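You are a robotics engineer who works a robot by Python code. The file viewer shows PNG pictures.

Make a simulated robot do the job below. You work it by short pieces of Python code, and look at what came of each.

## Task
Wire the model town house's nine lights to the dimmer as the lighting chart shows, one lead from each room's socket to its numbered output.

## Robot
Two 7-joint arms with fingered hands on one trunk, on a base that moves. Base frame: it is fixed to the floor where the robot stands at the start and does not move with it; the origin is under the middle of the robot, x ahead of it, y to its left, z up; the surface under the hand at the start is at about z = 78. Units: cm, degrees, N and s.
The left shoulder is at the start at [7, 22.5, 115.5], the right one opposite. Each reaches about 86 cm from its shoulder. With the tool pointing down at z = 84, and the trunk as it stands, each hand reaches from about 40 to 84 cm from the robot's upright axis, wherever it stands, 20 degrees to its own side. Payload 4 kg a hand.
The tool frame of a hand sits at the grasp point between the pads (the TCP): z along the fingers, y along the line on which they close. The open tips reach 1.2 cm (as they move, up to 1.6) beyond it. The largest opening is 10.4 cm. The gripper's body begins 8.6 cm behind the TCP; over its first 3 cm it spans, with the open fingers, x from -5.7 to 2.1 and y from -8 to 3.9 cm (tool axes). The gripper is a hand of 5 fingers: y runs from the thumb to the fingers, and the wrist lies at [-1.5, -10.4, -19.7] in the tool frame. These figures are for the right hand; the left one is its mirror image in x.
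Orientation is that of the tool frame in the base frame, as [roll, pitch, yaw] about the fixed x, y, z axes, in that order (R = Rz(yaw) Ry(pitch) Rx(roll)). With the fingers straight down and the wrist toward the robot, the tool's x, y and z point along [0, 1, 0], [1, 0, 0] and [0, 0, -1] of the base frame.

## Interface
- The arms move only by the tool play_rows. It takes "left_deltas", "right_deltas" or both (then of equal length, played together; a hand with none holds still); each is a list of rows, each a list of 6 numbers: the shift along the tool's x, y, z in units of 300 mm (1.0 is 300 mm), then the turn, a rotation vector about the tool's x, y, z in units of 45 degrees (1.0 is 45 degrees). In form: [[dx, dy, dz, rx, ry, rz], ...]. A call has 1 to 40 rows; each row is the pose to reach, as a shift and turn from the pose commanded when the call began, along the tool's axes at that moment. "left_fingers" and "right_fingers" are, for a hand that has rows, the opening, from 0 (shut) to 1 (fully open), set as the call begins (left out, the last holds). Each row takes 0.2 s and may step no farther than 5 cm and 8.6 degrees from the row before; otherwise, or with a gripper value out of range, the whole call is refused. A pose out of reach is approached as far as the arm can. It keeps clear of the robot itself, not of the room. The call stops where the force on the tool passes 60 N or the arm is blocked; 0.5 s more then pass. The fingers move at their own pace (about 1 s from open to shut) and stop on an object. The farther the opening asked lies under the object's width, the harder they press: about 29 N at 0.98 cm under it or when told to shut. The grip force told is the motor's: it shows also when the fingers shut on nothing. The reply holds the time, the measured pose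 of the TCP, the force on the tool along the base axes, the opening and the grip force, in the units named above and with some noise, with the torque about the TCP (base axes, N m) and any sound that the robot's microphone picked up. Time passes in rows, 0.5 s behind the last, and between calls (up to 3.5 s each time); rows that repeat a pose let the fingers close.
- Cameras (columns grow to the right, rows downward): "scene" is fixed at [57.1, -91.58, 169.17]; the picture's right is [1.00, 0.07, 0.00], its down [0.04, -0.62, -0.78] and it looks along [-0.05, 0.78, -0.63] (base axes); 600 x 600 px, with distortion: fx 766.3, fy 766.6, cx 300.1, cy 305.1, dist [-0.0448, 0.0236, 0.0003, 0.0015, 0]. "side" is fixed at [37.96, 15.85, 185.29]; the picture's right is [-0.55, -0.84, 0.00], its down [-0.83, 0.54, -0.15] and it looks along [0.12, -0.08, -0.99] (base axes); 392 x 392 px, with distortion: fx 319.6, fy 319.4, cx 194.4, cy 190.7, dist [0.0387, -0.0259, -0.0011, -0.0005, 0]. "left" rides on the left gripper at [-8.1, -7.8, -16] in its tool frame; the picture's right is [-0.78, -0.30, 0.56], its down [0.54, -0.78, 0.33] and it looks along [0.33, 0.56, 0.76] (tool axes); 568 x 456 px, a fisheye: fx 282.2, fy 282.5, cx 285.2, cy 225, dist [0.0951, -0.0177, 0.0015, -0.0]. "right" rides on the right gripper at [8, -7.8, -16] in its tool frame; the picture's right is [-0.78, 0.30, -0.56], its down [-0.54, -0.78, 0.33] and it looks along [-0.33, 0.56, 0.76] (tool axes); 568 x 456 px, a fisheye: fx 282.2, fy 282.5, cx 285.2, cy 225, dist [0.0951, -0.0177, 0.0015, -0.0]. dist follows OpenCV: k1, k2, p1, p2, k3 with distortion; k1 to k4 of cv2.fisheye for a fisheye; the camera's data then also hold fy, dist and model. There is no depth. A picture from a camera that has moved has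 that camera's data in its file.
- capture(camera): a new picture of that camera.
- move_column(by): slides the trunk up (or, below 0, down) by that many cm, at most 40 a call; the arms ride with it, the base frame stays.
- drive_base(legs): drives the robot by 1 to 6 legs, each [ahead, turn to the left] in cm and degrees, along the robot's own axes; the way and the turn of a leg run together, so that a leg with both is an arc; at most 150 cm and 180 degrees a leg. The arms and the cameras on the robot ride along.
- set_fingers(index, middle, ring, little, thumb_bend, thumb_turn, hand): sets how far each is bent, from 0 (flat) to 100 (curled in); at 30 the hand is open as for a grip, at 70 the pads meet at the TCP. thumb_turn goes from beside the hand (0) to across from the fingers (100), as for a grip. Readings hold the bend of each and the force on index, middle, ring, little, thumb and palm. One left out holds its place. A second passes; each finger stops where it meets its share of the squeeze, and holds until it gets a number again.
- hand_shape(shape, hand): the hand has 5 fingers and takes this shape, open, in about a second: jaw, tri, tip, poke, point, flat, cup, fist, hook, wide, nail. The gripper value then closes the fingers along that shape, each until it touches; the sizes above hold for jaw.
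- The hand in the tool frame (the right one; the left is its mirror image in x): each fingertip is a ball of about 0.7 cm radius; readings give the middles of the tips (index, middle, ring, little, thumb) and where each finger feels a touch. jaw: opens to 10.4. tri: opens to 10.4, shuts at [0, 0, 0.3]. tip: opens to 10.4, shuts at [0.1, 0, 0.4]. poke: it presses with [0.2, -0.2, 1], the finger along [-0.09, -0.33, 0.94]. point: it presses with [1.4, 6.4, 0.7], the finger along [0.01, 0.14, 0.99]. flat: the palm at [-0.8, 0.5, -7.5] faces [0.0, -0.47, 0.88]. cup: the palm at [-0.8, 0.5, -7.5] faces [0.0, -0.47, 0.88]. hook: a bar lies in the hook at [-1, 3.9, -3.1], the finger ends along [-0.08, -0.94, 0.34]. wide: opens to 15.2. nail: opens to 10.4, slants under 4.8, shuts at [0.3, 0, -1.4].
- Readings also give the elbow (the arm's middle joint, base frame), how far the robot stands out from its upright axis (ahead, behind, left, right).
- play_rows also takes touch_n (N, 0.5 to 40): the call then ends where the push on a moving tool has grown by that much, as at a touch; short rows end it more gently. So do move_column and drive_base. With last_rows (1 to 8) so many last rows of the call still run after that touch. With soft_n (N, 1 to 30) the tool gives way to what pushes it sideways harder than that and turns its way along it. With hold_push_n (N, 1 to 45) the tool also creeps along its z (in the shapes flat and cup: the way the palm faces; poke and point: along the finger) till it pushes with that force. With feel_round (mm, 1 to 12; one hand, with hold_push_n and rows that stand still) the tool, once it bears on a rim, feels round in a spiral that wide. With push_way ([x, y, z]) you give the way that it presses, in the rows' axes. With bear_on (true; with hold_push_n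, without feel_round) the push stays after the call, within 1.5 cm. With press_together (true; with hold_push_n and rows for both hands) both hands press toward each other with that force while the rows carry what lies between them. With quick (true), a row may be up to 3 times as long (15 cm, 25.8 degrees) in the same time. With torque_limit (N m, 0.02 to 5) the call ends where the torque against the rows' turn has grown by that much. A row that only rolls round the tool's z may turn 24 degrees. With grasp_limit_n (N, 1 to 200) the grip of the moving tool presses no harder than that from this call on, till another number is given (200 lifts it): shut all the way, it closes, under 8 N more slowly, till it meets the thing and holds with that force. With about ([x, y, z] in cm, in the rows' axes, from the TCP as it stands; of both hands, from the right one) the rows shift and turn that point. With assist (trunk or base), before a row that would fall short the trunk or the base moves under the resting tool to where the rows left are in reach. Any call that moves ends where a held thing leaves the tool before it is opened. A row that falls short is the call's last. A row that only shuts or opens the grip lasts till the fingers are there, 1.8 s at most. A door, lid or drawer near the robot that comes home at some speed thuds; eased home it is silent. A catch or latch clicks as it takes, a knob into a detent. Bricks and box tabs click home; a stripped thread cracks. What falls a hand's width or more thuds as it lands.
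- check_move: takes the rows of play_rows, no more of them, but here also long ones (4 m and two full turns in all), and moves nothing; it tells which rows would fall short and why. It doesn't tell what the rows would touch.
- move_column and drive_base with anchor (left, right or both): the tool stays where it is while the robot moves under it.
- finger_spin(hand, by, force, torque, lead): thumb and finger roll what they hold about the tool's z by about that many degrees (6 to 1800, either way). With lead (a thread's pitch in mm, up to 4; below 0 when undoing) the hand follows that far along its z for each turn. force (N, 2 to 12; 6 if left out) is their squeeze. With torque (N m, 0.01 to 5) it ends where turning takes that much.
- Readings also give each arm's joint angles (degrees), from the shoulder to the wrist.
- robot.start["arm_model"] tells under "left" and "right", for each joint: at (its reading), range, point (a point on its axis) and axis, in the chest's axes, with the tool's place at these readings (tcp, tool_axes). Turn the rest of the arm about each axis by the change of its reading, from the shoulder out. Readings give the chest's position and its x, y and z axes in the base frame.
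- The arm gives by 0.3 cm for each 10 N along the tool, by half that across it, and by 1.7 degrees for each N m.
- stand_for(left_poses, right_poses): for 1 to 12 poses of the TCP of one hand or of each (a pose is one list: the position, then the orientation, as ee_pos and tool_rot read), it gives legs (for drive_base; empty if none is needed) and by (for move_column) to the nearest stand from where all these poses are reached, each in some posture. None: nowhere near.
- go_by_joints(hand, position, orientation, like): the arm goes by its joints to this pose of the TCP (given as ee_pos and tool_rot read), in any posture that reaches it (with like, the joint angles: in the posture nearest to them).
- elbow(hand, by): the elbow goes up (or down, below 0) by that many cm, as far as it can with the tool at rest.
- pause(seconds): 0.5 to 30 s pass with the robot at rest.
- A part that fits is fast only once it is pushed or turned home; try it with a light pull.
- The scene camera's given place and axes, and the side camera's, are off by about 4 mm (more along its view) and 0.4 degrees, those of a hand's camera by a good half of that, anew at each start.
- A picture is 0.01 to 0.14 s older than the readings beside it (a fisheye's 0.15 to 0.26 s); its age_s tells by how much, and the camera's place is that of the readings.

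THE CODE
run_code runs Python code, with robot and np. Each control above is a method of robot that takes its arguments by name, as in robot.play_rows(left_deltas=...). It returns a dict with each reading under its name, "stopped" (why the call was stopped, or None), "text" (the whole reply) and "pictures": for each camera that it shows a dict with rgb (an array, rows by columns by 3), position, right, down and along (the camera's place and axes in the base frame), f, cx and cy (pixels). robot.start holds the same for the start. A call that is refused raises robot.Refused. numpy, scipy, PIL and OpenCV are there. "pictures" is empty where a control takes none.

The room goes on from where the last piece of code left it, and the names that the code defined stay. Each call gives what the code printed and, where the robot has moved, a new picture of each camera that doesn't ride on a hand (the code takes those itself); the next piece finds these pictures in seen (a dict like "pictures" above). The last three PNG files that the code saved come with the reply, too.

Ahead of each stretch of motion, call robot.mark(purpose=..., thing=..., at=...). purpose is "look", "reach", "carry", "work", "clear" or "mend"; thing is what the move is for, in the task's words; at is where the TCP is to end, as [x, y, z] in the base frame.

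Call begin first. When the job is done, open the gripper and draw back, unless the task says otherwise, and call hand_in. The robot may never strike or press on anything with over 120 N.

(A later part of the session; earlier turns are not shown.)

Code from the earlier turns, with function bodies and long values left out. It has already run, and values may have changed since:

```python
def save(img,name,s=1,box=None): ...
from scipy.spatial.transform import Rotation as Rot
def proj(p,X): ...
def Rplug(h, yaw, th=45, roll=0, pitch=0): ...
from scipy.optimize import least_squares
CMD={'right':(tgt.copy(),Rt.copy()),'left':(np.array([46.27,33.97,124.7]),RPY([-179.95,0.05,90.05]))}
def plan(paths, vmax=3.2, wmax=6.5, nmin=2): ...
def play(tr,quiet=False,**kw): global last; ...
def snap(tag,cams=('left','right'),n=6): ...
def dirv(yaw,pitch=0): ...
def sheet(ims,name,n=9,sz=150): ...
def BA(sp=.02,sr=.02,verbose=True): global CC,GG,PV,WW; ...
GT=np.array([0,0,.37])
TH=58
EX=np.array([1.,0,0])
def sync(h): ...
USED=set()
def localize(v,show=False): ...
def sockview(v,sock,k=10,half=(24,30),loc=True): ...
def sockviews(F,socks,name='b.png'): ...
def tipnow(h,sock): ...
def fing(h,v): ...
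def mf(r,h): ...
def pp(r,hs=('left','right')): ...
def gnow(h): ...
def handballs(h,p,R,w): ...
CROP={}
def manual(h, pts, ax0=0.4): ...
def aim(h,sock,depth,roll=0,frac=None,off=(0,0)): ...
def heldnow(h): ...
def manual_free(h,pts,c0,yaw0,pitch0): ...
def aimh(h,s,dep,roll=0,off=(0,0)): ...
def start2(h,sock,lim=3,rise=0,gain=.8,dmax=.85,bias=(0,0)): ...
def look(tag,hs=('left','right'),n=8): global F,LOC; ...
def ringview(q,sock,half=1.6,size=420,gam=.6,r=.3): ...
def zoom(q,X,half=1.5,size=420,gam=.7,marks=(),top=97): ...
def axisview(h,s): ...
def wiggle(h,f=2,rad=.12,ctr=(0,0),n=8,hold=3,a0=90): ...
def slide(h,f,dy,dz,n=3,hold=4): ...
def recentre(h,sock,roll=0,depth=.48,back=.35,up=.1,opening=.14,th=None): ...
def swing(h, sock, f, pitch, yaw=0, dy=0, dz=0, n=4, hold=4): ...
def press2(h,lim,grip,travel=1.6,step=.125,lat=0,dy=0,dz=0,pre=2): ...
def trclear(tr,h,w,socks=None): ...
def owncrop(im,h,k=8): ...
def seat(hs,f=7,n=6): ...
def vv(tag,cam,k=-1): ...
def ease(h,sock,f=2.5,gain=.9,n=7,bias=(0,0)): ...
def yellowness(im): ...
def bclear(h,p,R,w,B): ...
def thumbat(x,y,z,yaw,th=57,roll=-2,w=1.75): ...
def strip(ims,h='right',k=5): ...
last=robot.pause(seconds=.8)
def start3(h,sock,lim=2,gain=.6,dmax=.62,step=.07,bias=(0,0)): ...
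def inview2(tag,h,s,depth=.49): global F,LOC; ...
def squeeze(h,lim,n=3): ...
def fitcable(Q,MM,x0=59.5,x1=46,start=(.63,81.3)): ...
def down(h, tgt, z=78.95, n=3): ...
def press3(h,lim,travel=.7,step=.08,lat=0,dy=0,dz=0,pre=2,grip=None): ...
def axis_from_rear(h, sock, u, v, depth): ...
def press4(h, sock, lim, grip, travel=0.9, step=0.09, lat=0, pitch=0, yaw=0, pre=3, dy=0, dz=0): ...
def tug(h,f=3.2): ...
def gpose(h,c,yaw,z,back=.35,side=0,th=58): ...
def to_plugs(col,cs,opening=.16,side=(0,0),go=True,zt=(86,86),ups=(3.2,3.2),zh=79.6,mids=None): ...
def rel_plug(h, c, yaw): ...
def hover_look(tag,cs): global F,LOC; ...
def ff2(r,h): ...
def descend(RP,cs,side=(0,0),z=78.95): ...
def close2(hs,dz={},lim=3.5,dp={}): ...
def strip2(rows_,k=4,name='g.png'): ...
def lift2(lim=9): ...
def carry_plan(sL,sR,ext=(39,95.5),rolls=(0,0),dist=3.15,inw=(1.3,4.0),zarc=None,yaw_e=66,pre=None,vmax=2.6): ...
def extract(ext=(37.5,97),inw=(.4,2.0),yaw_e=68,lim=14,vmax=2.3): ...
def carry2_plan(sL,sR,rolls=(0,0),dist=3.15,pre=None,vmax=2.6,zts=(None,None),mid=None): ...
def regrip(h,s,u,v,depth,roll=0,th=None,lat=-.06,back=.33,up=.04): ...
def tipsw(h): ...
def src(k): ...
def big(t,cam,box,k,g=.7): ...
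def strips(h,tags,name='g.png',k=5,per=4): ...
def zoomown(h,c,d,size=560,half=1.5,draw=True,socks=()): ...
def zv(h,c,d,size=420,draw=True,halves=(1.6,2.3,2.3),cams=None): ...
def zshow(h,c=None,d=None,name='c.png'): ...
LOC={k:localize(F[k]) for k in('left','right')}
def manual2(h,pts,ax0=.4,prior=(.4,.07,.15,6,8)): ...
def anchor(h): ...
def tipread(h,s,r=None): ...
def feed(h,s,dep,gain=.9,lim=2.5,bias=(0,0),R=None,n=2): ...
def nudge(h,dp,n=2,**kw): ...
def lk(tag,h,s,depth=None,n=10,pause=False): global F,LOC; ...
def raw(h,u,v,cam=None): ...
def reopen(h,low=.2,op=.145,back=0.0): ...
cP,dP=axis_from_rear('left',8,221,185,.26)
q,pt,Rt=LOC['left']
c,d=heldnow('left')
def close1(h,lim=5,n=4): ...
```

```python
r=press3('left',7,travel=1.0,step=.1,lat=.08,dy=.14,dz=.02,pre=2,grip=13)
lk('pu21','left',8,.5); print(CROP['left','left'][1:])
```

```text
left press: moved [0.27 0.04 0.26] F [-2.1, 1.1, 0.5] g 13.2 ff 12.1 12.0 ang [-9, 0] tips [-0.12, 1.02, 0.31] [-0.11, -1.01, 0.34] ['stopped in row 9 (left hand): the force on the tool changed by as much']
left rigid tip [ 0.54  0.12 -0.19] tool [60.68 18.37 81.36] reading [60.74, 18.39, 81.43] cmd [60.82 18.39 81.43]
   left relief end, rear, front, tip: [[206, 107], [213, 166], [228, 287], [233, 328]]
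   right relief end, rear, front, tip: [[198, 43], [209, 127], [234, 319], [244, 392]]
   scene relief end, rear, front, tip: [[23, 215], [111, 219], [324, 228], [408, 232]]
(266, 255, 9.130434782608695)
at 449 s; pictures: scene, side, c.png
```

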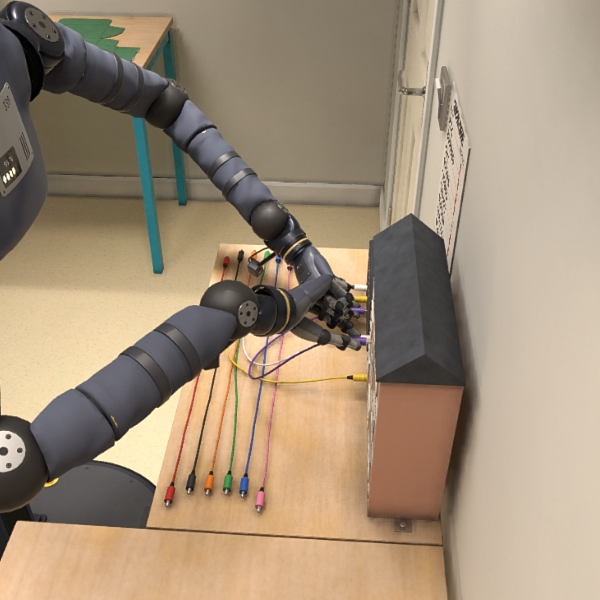

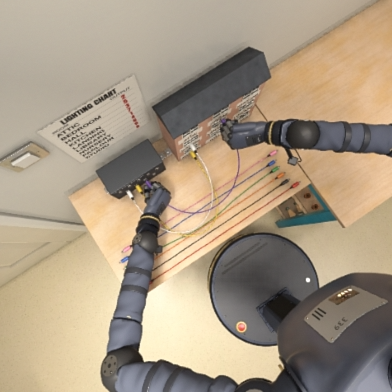

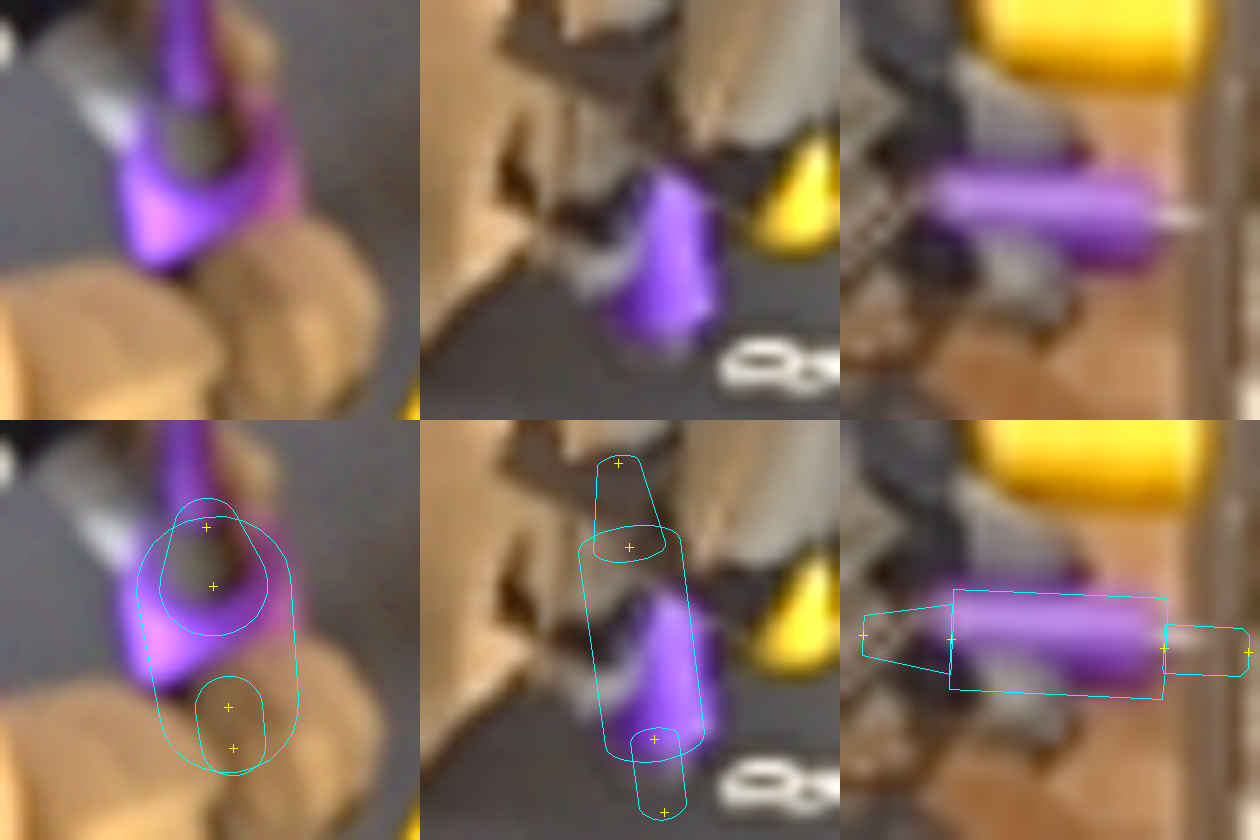

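```python
r=press2('left',13,21,1.6,.125,lat=.1,dy=.06,dz=-.02)
lk('pu22','left',8,.95); print(CROP['left','left'][1:])
```

```text
left press: moved [ 0.51  0.07 -0.18] F [-4.0, -0.9, -0.5] g 21.4 ff 20.2 19.1 ang [-40, 14] tips [-0.23, 1.1, 0.43] [-0.03, -1.03, 0.13] ['heard: snap', 'stopped in row 15 (left hand): the force on the tool changed by as muc']
left rigid tip [ 1.12  0.21 -0.27] tool [61.27 18.48 81.29] reading [61.25, 18.46, 81.25] cmd [61.41 18.46 81.25]
   left relief end, rear, front, tip: [[200, 105], [208, 166], [224, 291], [229, 334]]
   right relief end, rear, front, tip: [[203, 42], [213, 124], [238, 314], [248, 386]]
   scene relief end, rear, front, tip: [[30, 217], [119, 221], [331, 230], [416, 234]]
(265, 253, 9.130434782608695)
at 453 s; pictures: scene, side, c.png
```

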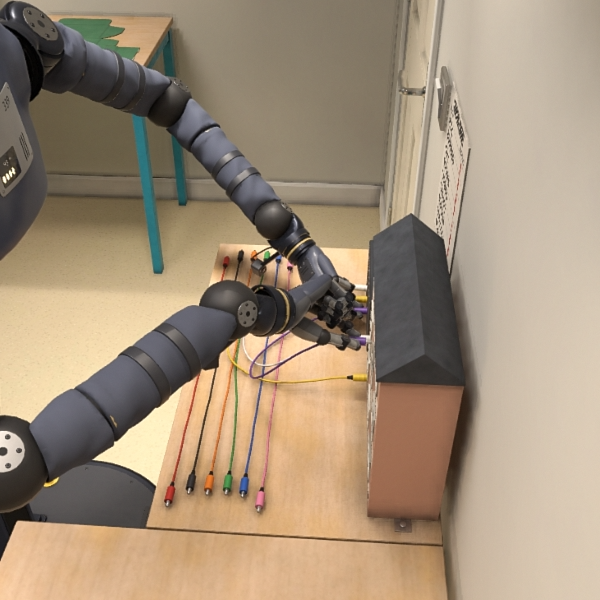

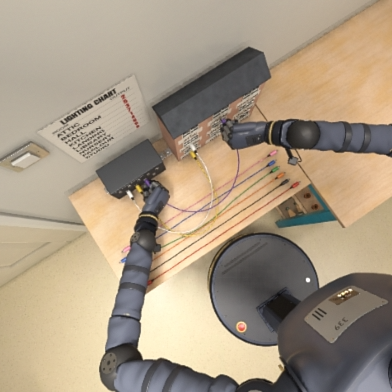

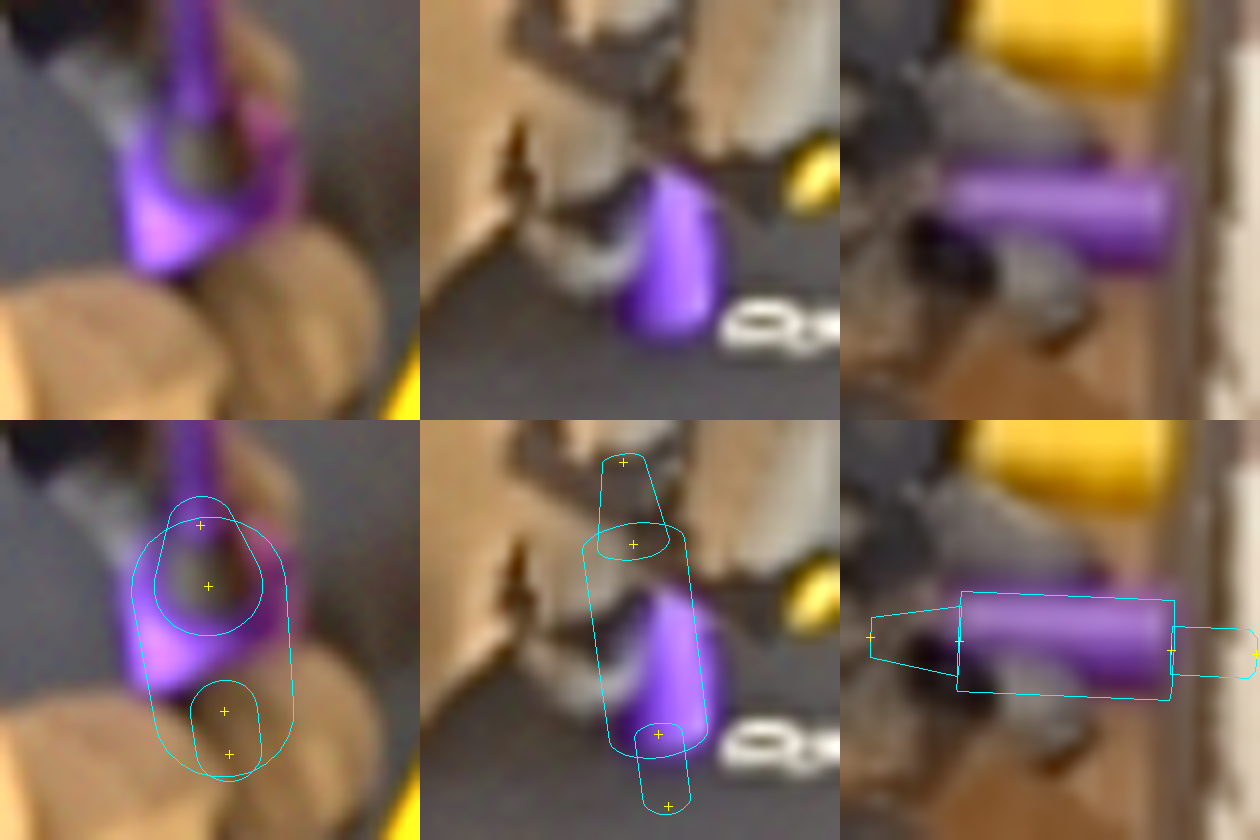

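```python
tug('left'); USED.add(8)
r=play({'left':[(CMD['left'][0]+[.15,0,0],CMD['left'][1])]*2},left_fingers=.16,quiet=True); print(ff2(r,'left'))
h='right'; s='STUDIO'; F=snap('pu23',('left','right','scene'),12); LOC={k:localize(F[k],True) for k in('left','right')}
print(tipnow(h,s),LOC[h][1].round(2),CMD[h][0].round(2)); zshow(h); sockviews(F|{'side':robot.capture(camera='side') if False else vv('pu10','side')},[8]) if False else None
save(zv('left',WW[8]+[-1.2,0,0],EX),'b.png')
```

```text
left tug: force [2.07, -1.84, 0.19] pos [61.1, 18.7, 81.21]
(0.1, 0.0)
  localize left [ 0.07 -0.07  0.06  0.   -0.02 -0.07] 14 pts, median err 0.25 max 0.8
  localize right [ 0.03  0.01 -0.02 -0.01 -0.07  0.05] 29 pts, median err 0.17 max 0.5
[-0.23 -0.14 -0.09] [59.96 -9.47 98.44] [60.06 -9.42 98.63]
   right relief end, rear, front, tip: [[198, 114], [208, 173], [228, 293], [235, 335]]
   left relief end, rear, front, tip: [[114, 35], [164, 123], [280, 323], [325, 399]]
   scene relief end, rear, front, tip: [[27, 216], [115, 217], [327, 218], [411, 219]]
   left relief end, rear, front, tip: [[203, 111], [212, 170], [231, 290], [237, 331]]
   right relief end, rear, front, tip: [[203, 42], [213, 124], [238, 314], [247, 386]]
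   scene relief end, rear, front, tip: [[30, 217], [119, 221], [331, 230], [416, 234]]
at 455 s; pictures: scene, side, c.png, b.png
```

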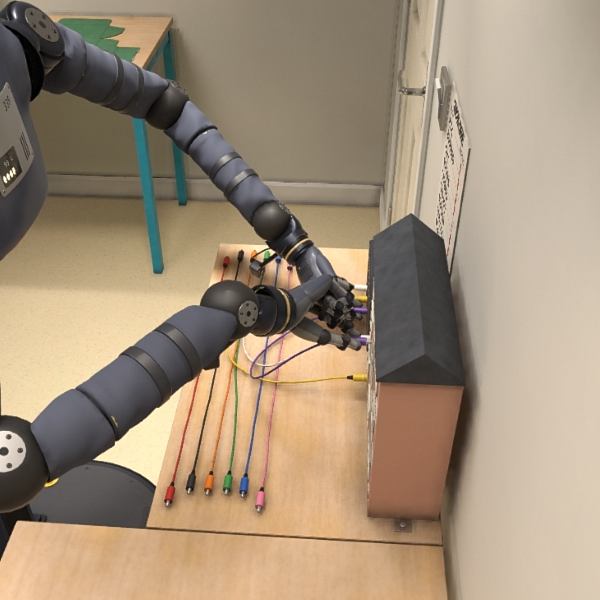

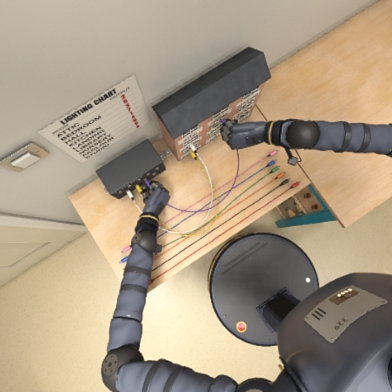

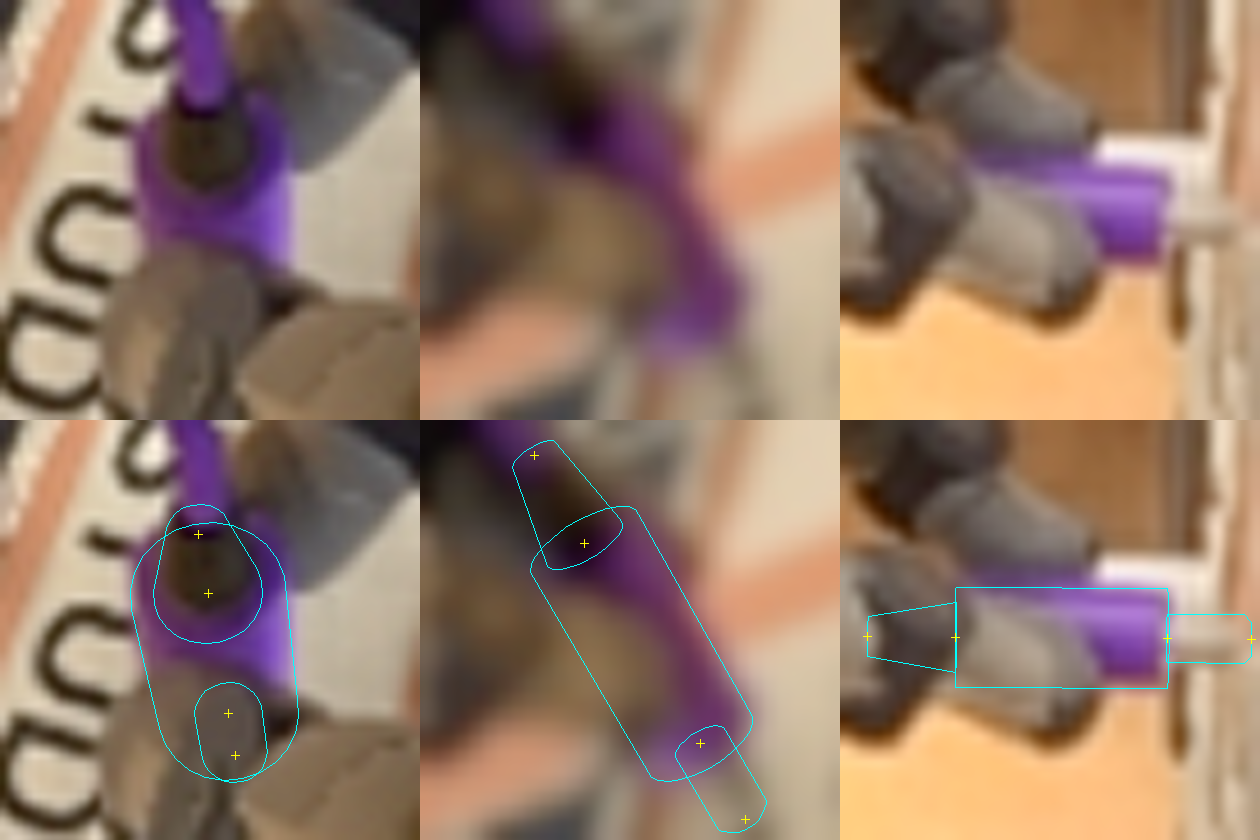

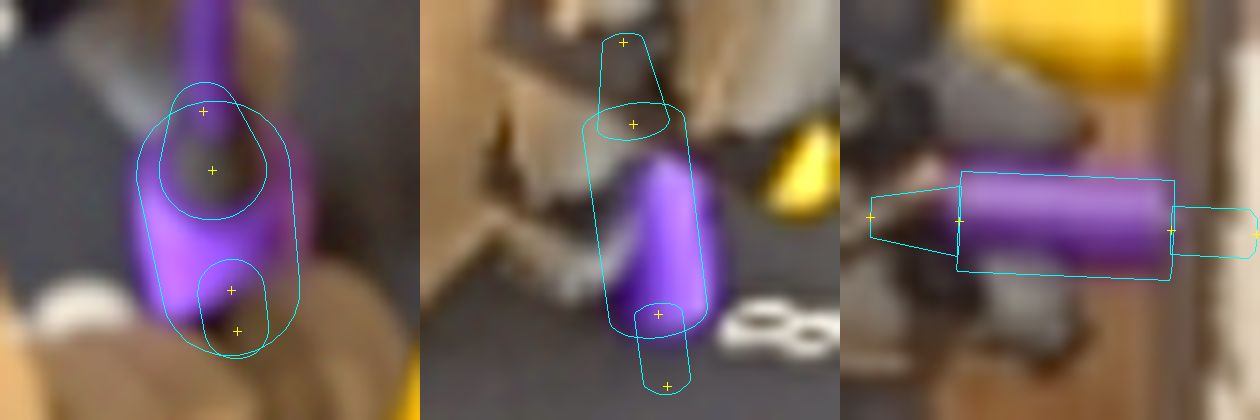

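```python
zv('right',*heldnow('right'))
manual2('right',[('right',-1.2,210,148,3),('right',-2.2,205,92,8),('left',-1.2,165,125,12),('left',1.2,273,322,8),('left',2.15,322,395,10),('scene',1.2,325,213,5)],.4,prior=(.4,.15,.15,6,8))
print(tipnow('right','STUDIO'),raw('right',210,148).round(1)); pp(last,['right'])
strips('right',['pu2','pu9','pu14','pu17','pu19','pu21','pu22','pu23'])
for t in ['pu9','pu14','pu17','pu19','pu21','pu22','pu23']: print(t,np.array(vv(t,'right')['tips'])[[0,4]].tolist())
```

```text
right relief end, rear, front, tip: [[198, 114], [208, 173], [228, 293], [235, 335]]
   left relief end, rear, front, tip: [[114, 35], [164, 123], [280, 323], [325, 399]]
   scene relief end, rear, front, tip: [[27, 216], [115, 217], [327, 218], [411, 219]]
right x [-0.05  0.04 -0.06 -0.29  4.95] sd [0.04 0.04 0.03 1.93 1.37] res [ 0.2  0.5 -0.4 -0.8 -0.3  0.1  0.6  0.1  0.1  0.2 -0.5 -0.2 -0.1  0.3 -0.4 -0.   0.6] 
   c [60.58 -9.42 97.97] yaw,pitch [-0.7  2.1] tip [62.73 -9.45 98.04]
[-0.28 -0.09 -0.1 ] [270.6 271.8]
right pos [59.94, -9.46, 98.34] w 0.79 g 6.5 ff 5.2 5.2 ang [-2, 12] tips [0.09, 1.11, 0.41] [-0.01, -1.12, 0.27] F [0.0, -0.4, 0.6] None
pu9 [[0.11, 1.09, 0.36], [0.02, -1.09, 0.34]]
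pu14 [[0.13, 1.02, 0.26], [-0.08, -1.16, 0.29]]
pu17 [[0.09, 1.11, 0.41], [-0.01, -1.12, 0.27]]
pu19 [[0.09, 1.11, 0.41], [-0.01, -1.12, 0.27]]
pu21 [[0.09, 1.11, 0.41], [-0.01, -1.12, 0.27]]
pu22 [[0.09, 1.11, 0.41], [-0.01, -1.12, 0.27]]
pu23 [[0.09, 1.11, 0.41], [-0.01, -1.12, 0.27]]
at 455 s; pictures: g.png
```

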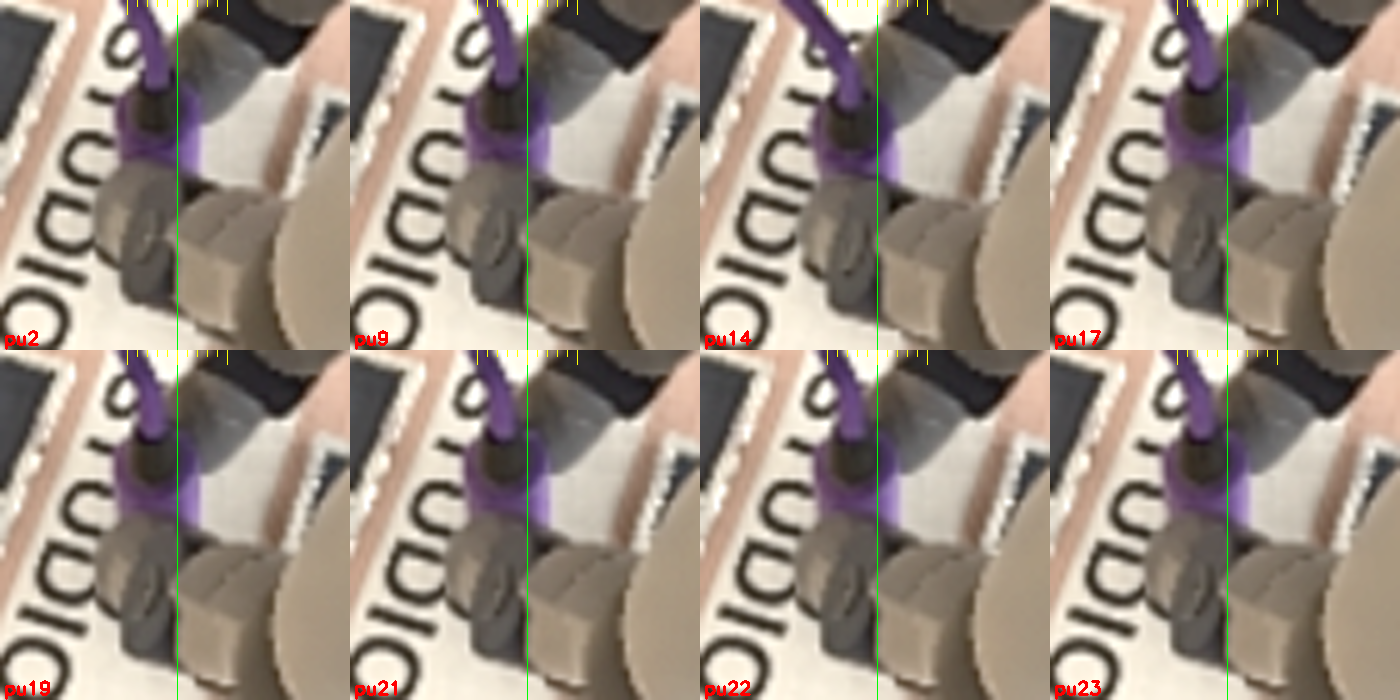

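```python
robot.mark(purpose='work',thing='push the purple plug into the studio socket',at=list(CMD['right'][0]+[1.2,.08,.13]))
print(start3('right','STUDIO',lim=3.6,gain=.9,dmax=.8,step=.08,bias=(0,.05)))
lk('pu24','right','STUDIO',.27); print(CROP['right','right'][1:])
```

```text
right start: row depth 0.72 depth by reading 0.38 moved [ 0.66 -0.03  0.22] F [0.1, 0.0, -0.6] ff 11.5 10.5 tips [0.09, 1.11, 0.41] [0.0, -0.99, 0.23] : the force on the tool changed by as much as
(np.float64(0.72), np.float64(0.38000000000000367))
right rigid tip [ 0.37  0.01 -0.02] tool [60.61 -9.37 98.53] reading [60.6, -9.49, 98.56] cmd [60.76 -9.34 98.76]
   right relief end, rear, front, tip: [[213, 103], [217, 165], [224, 291], [226, 334]]
   left relief end, rear, front, tip: [[107, 46], [160, 129], [284, 321], [331, 394]]
   scene relief end, rear, front, tip: [[23, 214], [111, 218], [322, 228], [406, 232]]
(249, 255, 9.130434782608695)
at 458 s; pictures: scene, side, c.png
```

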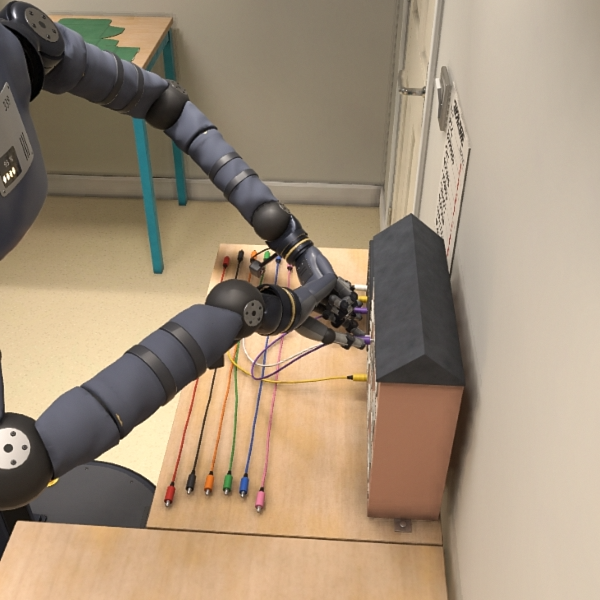

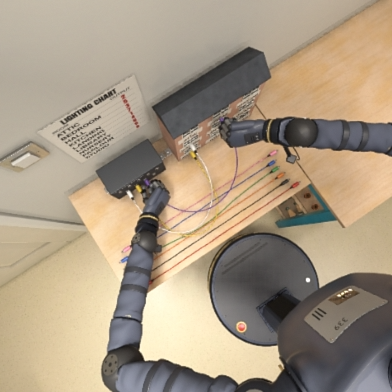

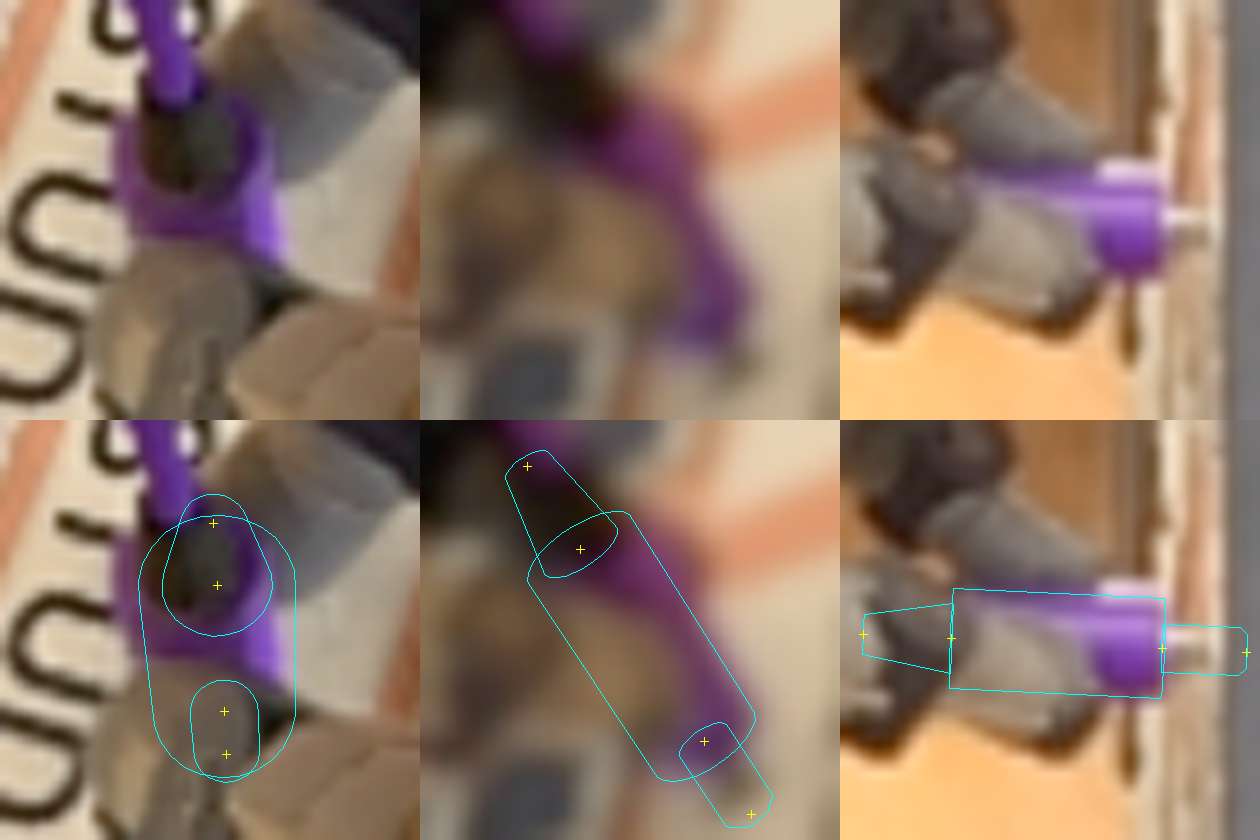

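```python
print(axis_from_rear('right','STUDIO',190,150,.28), raw('right',190,150))
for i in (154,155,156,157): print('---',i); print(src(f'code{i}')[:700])
ims=[]
for t in('w59','w60','w61','w69','w70','w71'):
    for cam in('right','scene'):
        try:
            im=sockview(vv(t,cam),'NURSERY')
            if im is not None: ims.append((im,t+' '+cam))
        except Exception as e: print(t,cam,e)
sheet(ims,'a.png',4,340)
```

```text
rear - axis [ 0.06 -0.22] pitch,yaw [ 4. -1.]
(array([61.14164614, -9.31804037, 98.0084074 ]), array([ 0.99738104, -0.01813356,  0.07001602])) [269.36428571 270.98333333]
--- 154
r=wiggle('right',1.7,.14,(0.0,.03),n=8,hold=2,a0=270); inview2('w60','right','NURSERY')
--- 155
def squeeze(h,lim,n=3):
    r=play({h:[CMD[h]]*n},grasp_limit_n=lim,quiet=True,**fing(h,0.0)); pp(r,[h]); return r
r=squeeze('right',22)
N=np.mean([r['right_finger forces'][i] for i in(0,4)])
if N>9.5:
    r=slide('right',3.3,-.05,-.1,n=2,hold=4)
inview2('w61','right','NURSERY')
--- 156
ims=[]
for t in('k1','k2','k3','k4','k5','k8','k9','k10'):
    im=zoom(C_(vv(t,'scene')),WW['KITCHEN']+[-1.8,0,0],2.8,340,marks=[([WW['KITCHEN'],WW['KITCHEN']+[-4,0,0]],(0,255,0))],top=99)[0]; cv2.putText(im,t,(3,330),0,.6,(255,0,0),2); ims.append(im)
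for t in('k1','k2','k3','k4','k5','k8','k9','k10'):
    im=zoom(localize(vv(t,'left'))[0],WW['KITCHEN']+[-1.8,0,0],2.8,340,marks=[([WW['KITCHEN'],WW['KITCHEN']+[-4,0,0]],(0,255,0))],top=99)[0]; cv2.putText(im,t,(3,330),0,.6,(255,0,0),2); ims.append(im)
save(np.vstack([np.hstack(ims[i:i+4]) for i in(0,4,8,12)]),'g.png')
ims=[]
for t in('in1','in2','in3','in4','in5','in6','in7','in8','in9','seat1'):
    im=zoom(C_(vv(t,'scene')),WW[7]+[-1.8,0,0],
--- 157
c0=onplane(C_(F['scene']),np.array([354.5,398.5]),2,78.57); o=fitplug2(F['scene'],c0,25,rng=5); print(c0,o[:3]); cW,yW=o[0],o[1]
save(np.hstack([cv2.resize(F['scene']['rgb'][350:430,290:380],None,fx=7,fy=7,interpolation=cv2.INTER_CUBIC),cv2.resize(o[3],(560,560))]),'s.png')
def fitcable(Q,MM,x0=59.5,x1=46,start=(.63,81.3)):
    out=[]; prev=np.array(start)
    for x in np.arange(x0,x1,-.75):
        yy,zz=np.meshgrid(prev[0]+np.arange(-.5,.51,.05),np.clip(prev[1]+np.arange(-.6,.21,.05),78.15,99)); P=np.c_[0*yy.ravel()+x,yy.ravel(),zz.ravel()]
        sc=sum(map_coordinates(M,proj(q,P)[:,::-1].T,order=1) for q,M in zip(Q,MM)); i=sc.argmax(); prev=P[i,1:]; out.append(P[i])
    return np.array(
at 458 s; pictures: a.png
```

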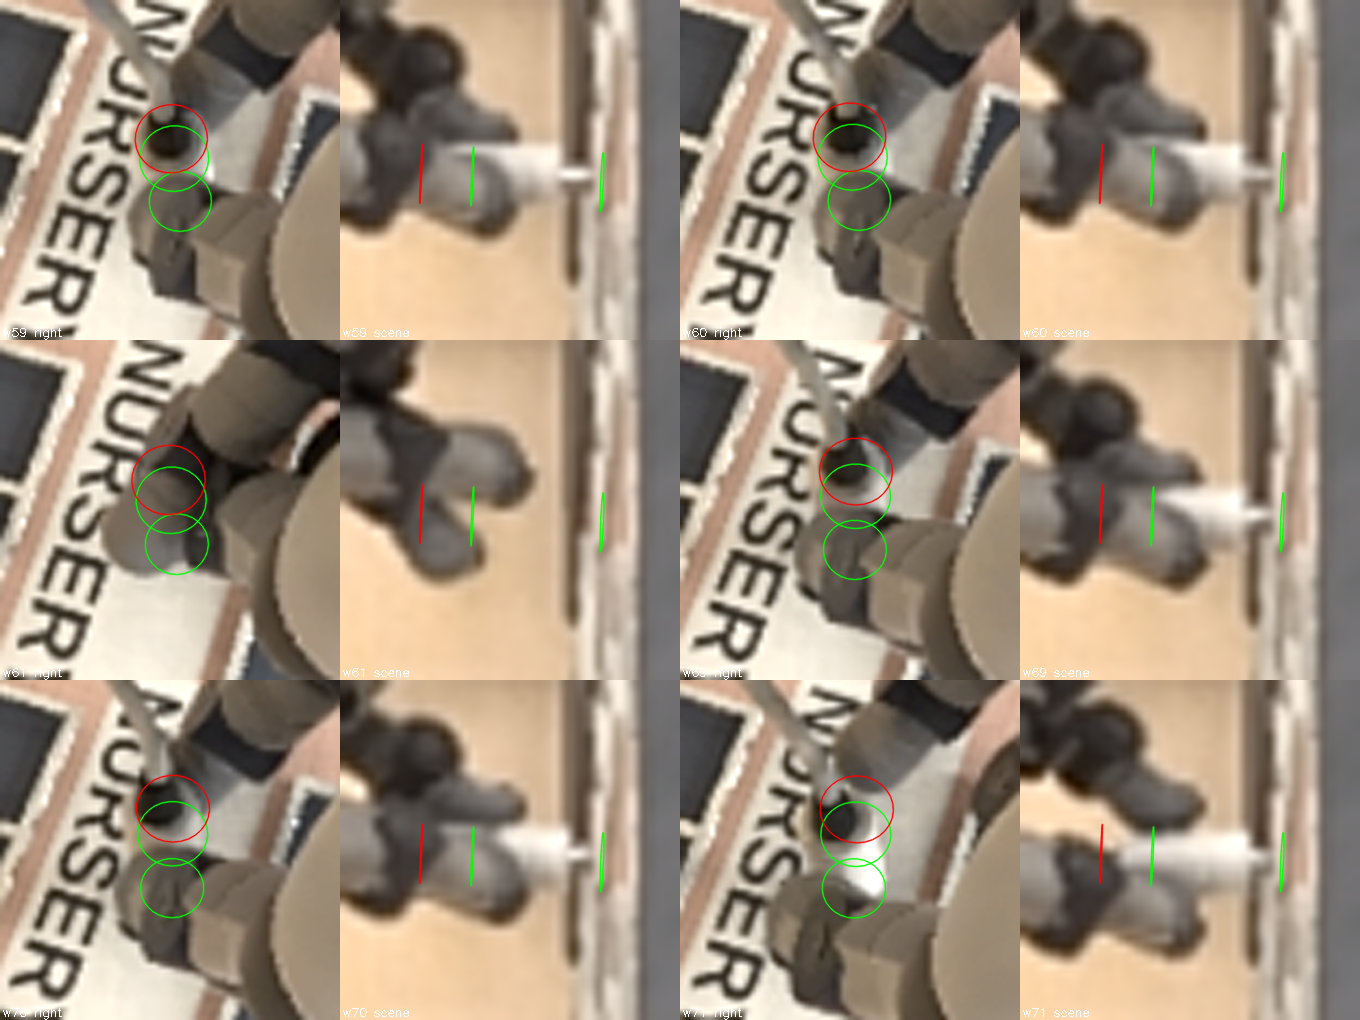

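```python
reopen('right',low=.40)
lk('pu25','right','STUDIO',.27); print(CROP['right','right'][1:])
```

```text
right open 1.57 (0.0, 0.1)
right rigid tip [ 0.37 -0.16 -0.36] tool [60.62 -9.54 98.19] reading [60.63, -9.47, 98.08] cmd [60.76 -9.34 98.36]
   right relief end, rear, front, tip: [[213, 104], [214, 166], [216, 292], [217, 336]]
   left relief end, rear, front, tip: [[107, 47], [160, 131], [284, 323], [332, 395]]
   scene relief end, rear, front, tip: [[23, 214], [111, 218], [322, 228], [406, 232]]
(255, 254, 9.130434782608695)
at 460 s; pictures: scene, side, c.png
```

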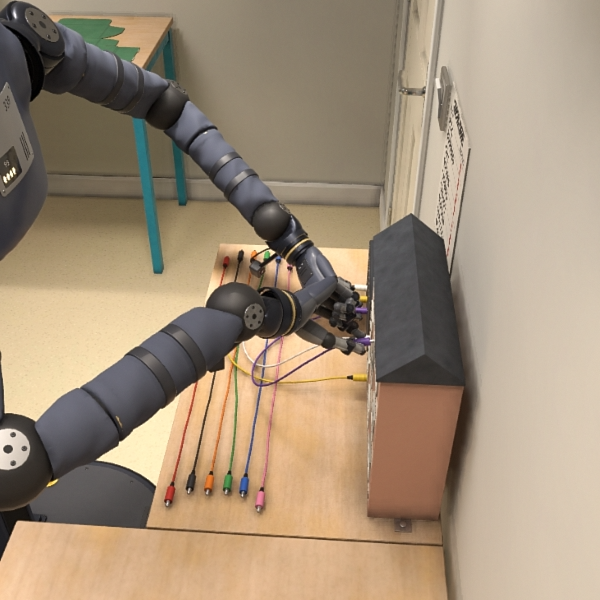

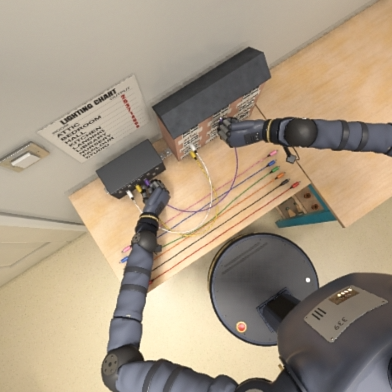

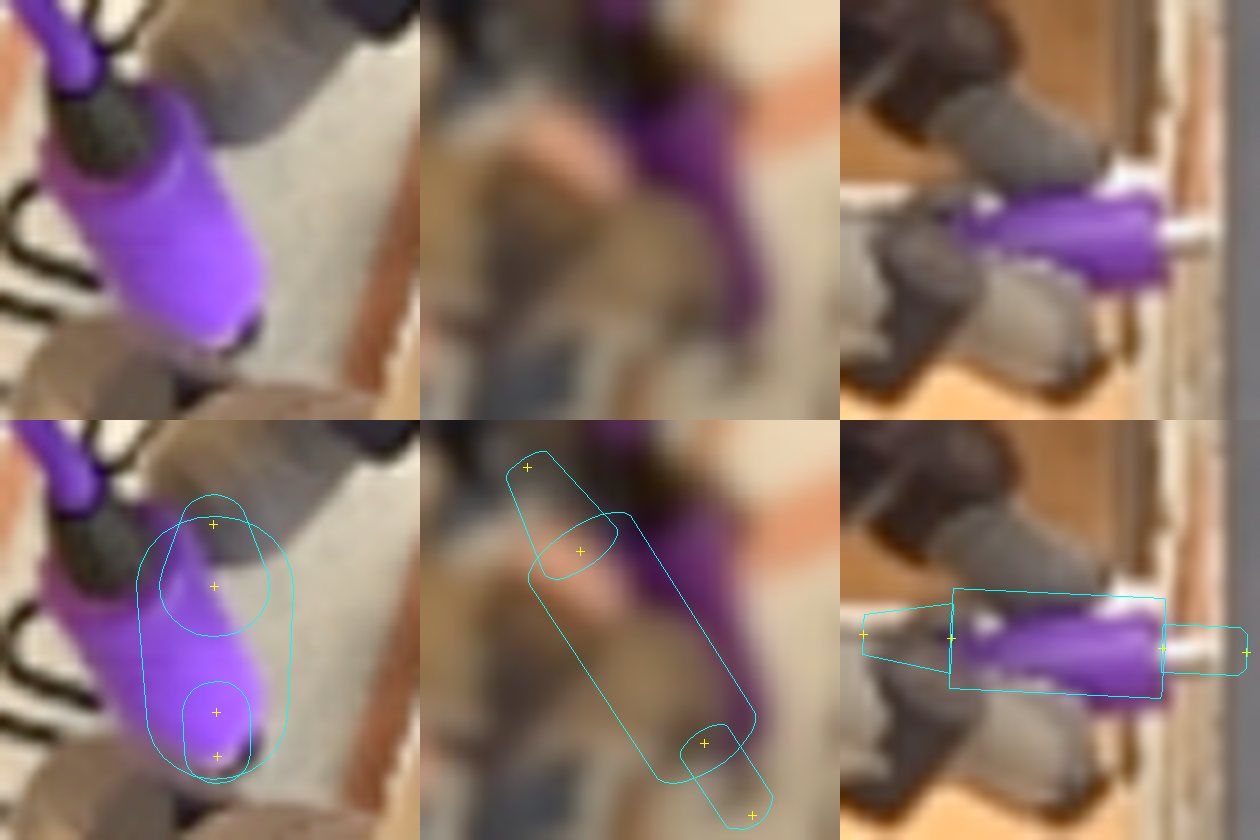

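```python
def neutral_from(h,uv,lat):
    q,pt,Rt=LOC[h]; s=1 if h=='right' else -1; t=np.radians(TH); d=np.array([-s*np.cos(t),0,np.sin(t)]); up=np.array([-s*np.sin(t),0,-np.cos(t)])
    f=lambda x: proj(q,pt+Rt@(GT+[0,lat,0]+d*x[0]+up*x[1]))-uv
    x=least_squares(f,[0,0]).x; return x.round(2)
for nm,h_,uv,lat in(('nursery ok','right',(274.5,275.5),.03),('kitchen ok','right',(271.5,273.5),.03),('table R','right',(270.6,271.8),.03),('8 ok','left',(287.9,270.6),.03),('table L','left',(291.9,273.5),-.15),('pu18','left',(293,271.1),-.05)):
    print(nm,'rear along d, up from G',neutral_from(h_,np.array(uv),lat))
c,d=manual_free('right',[('right',-1.2,113,135,3),('right',-2.2,75,62,8),('right',1.2,203,300,6),('left',1.2,300,315,12),('left',-1.2,235,120,15),('scene',1.2,325,241,5),('scene',1.9,385,233,6)],WW['STUDIO']+[-1.8,.2,-.5],-7,15)
print(axis_from_rear('right','STUDIO',113,135,.33)); tipsw('right'); zshow('right',c,d)
```

```text
nursery ok rear along d, up from G [-0.57 -0.06]
kitchen ok rear along d, up from G [-0.74 -0.28]
table R rear along d, up from G [-0.96 -0.34]
8 ok rear along d, up from G [-0.91 -0.03]
table L rear along d, up from G [-0.67 -0.24]
pu18 rear along d, up from G [-0.77 -0.36]
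res [ 0.2  0.3 -0.3 -0.6 -0.5 -0.  -0.3  0.1  0.4 -0.4  0.  -0.2  0.  -0.2  0.  -0.2  0.   0.2  0.1] c [61.23 -9.36 97.69] yaw,pitch -3.9 16.7 tip [63.28 -9.5  98.31]
rear - axis [ 0.04 -0.79] pitch,yaw [14.1 -0.6]
(array([61.1584334 , -9.33218338, 97.6509406 ]), array([ 0.96970375, -0.0108408 ,  0.24404327]))
tool [60.62 -9.54 98.19] cmd [60.76 -9.34 98.36] G [60.92 -9.55 97.98] tips world [60.89 -8.08 97.84] [ 60.86 -11.17  98.06] mid [60.88 -9.63 97.95]
   right relief end, rear, front, tip: [[146, 76], [187, 154], [273, 318], [303, 375]]
   left relief end, rear, front, tip: [[175, 26], [199, 114], [255, 317], [277, 393]]
   scene relief end, rear, front, tip: [[36, 242], [121, 231], [325, 203], [407, 192]]
at 460 s; pictures: c.png
```

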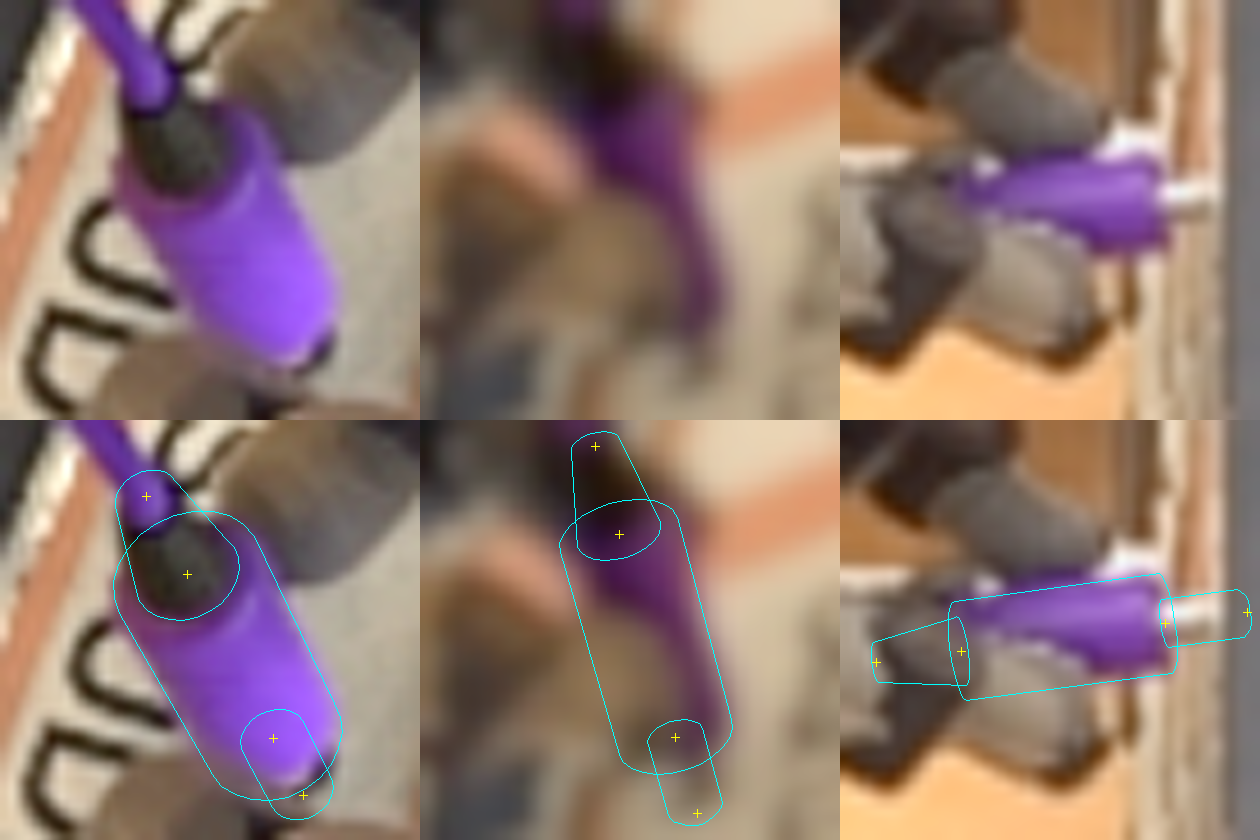

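```python
h='right'; sync(h)
def center_to(h,g,R,vmax=.3):
    tgt=(np.array(g,float)-R@GT,R); print('move G',(np.array(g)-gnow(h)).round(2))
    tr=plan({h:[tgt]},vmax=vmax,wmax=3,nmin=2); tr[h].append(tr[h][-1]); r=play(tr,quiet=True); print(ff2(r,h)); return r
def offs(h,c,d):
    # where the plug's axis passes the pinch, in tool terms: across (tool y), up, and how far the pinch is behind the plug's middle
    q,pt,Rt=LOC[h]; G=pt+Rt@GT; P=c+d*((G-c)@d); up=np.cross(d,Rt[:,1]); up*=np.sign(up[2])
    print('   plug from G: across %.2f (want .04) up %.2f (want -.05) pinch behind middle %.2f'%((P-G)@Rt[:,1],(P-G)@up,(c-G)@d)); return P-G
center_to(h,[60.87,-9.38,97.63],Rplug(h,0,68,0))
F=snap('pu26',('left','right','scene'),10); LOC={k:localize(F[k]) for k in('left','right')}
cS,dS=np.array([61.2,-9.35,97.67]),dirv(-2,15.5); tipsw(h); offs(h,cS,dS); zshow(h,cS,dS)
```

```text
move G [-0.05  0.16 -0.35]
(0.1, 0.1)
tool [60.32 -9.35 97.77] cmd [60.53 -9.38 97.77] G [60.67 -9.35 97.63] tips world [60.66 -7.89 97.48] [ 60.61 -10.98  97.69] mid [60.63 -9.43 97.59]
   plug from G: across 0.02 (want .04) up -0.10 (want -.05) pinch behind middle 0.53
   right relief end, rear, front, tip: [[206, 96], [214, 162], [232, 300], [238, 347]]
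   left relief end, rear, front, tip: [[171, 32], [196, 123], [257, 329], [281, 407]]
   scene relief end, rear, front, tip: [[32, 244], [117, 232], [323, 203], [405, 192]]
at 461 s; pictures: scene, side, c.png
```

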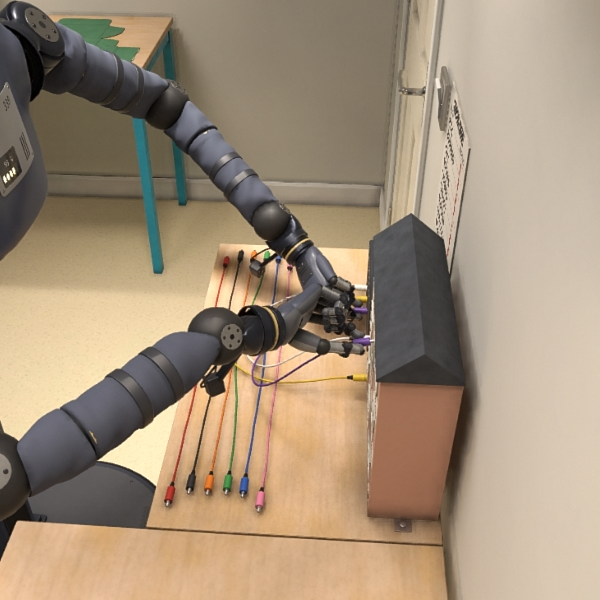

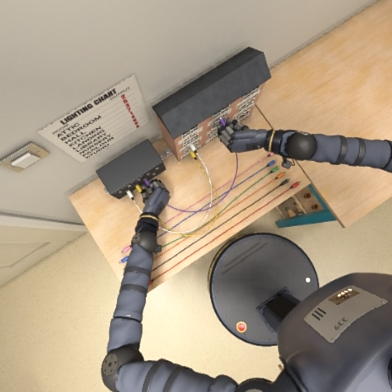

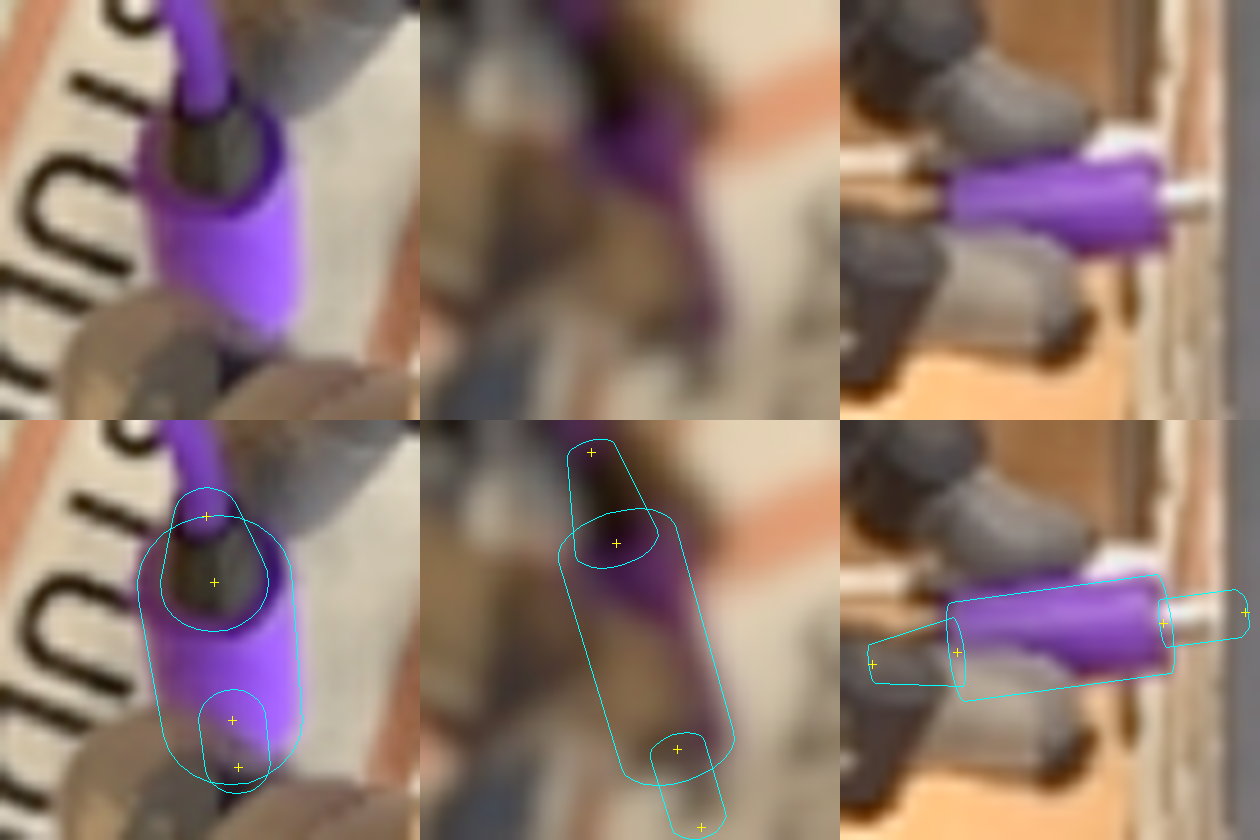

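```python
p,R=CMD[h]; play({h:[(p+[.12,0,-.04],R)]},quiet=True)
close1(h)
F=snap('pu27',('left','right','scene'),10); LOC={k:localize(F[k]) for k in('left','right')}
tipsw(h); offs(h,cS,dS); zshow(h,cS,dS); print(CROP[h,h][1:])
```

```text
right closed (5.4, 5.1) [-0.22, 0.18, -0.11]
tool [60.67 -9.31 97.81] cmd [60.65 -9.38 97.73] G [61.01 -9.31 97.67] tips world [61.04 -8.33 97.55] [ 60.92 -10.62  97.76] mid [60.98 -9.47 97.65]
   plug from G: across -0.03 (want .04) up -0.05 (want -.05) pinch behind middle 0.18
   right relief end, rear, front, tip: [[209, 103], [216, 168], [232, 303], [238, 349]]
   left relief end, rear, front, tip: [[172, 33], [197, 123], [258, 329], [281, 407]]
   scene relief end, rear, front, tip: [[32, 244], [117, 232], [323, 203], [405, 192]]
(249, 254, 8.75)
at 463 s; pictures: scene, side, c.png
```

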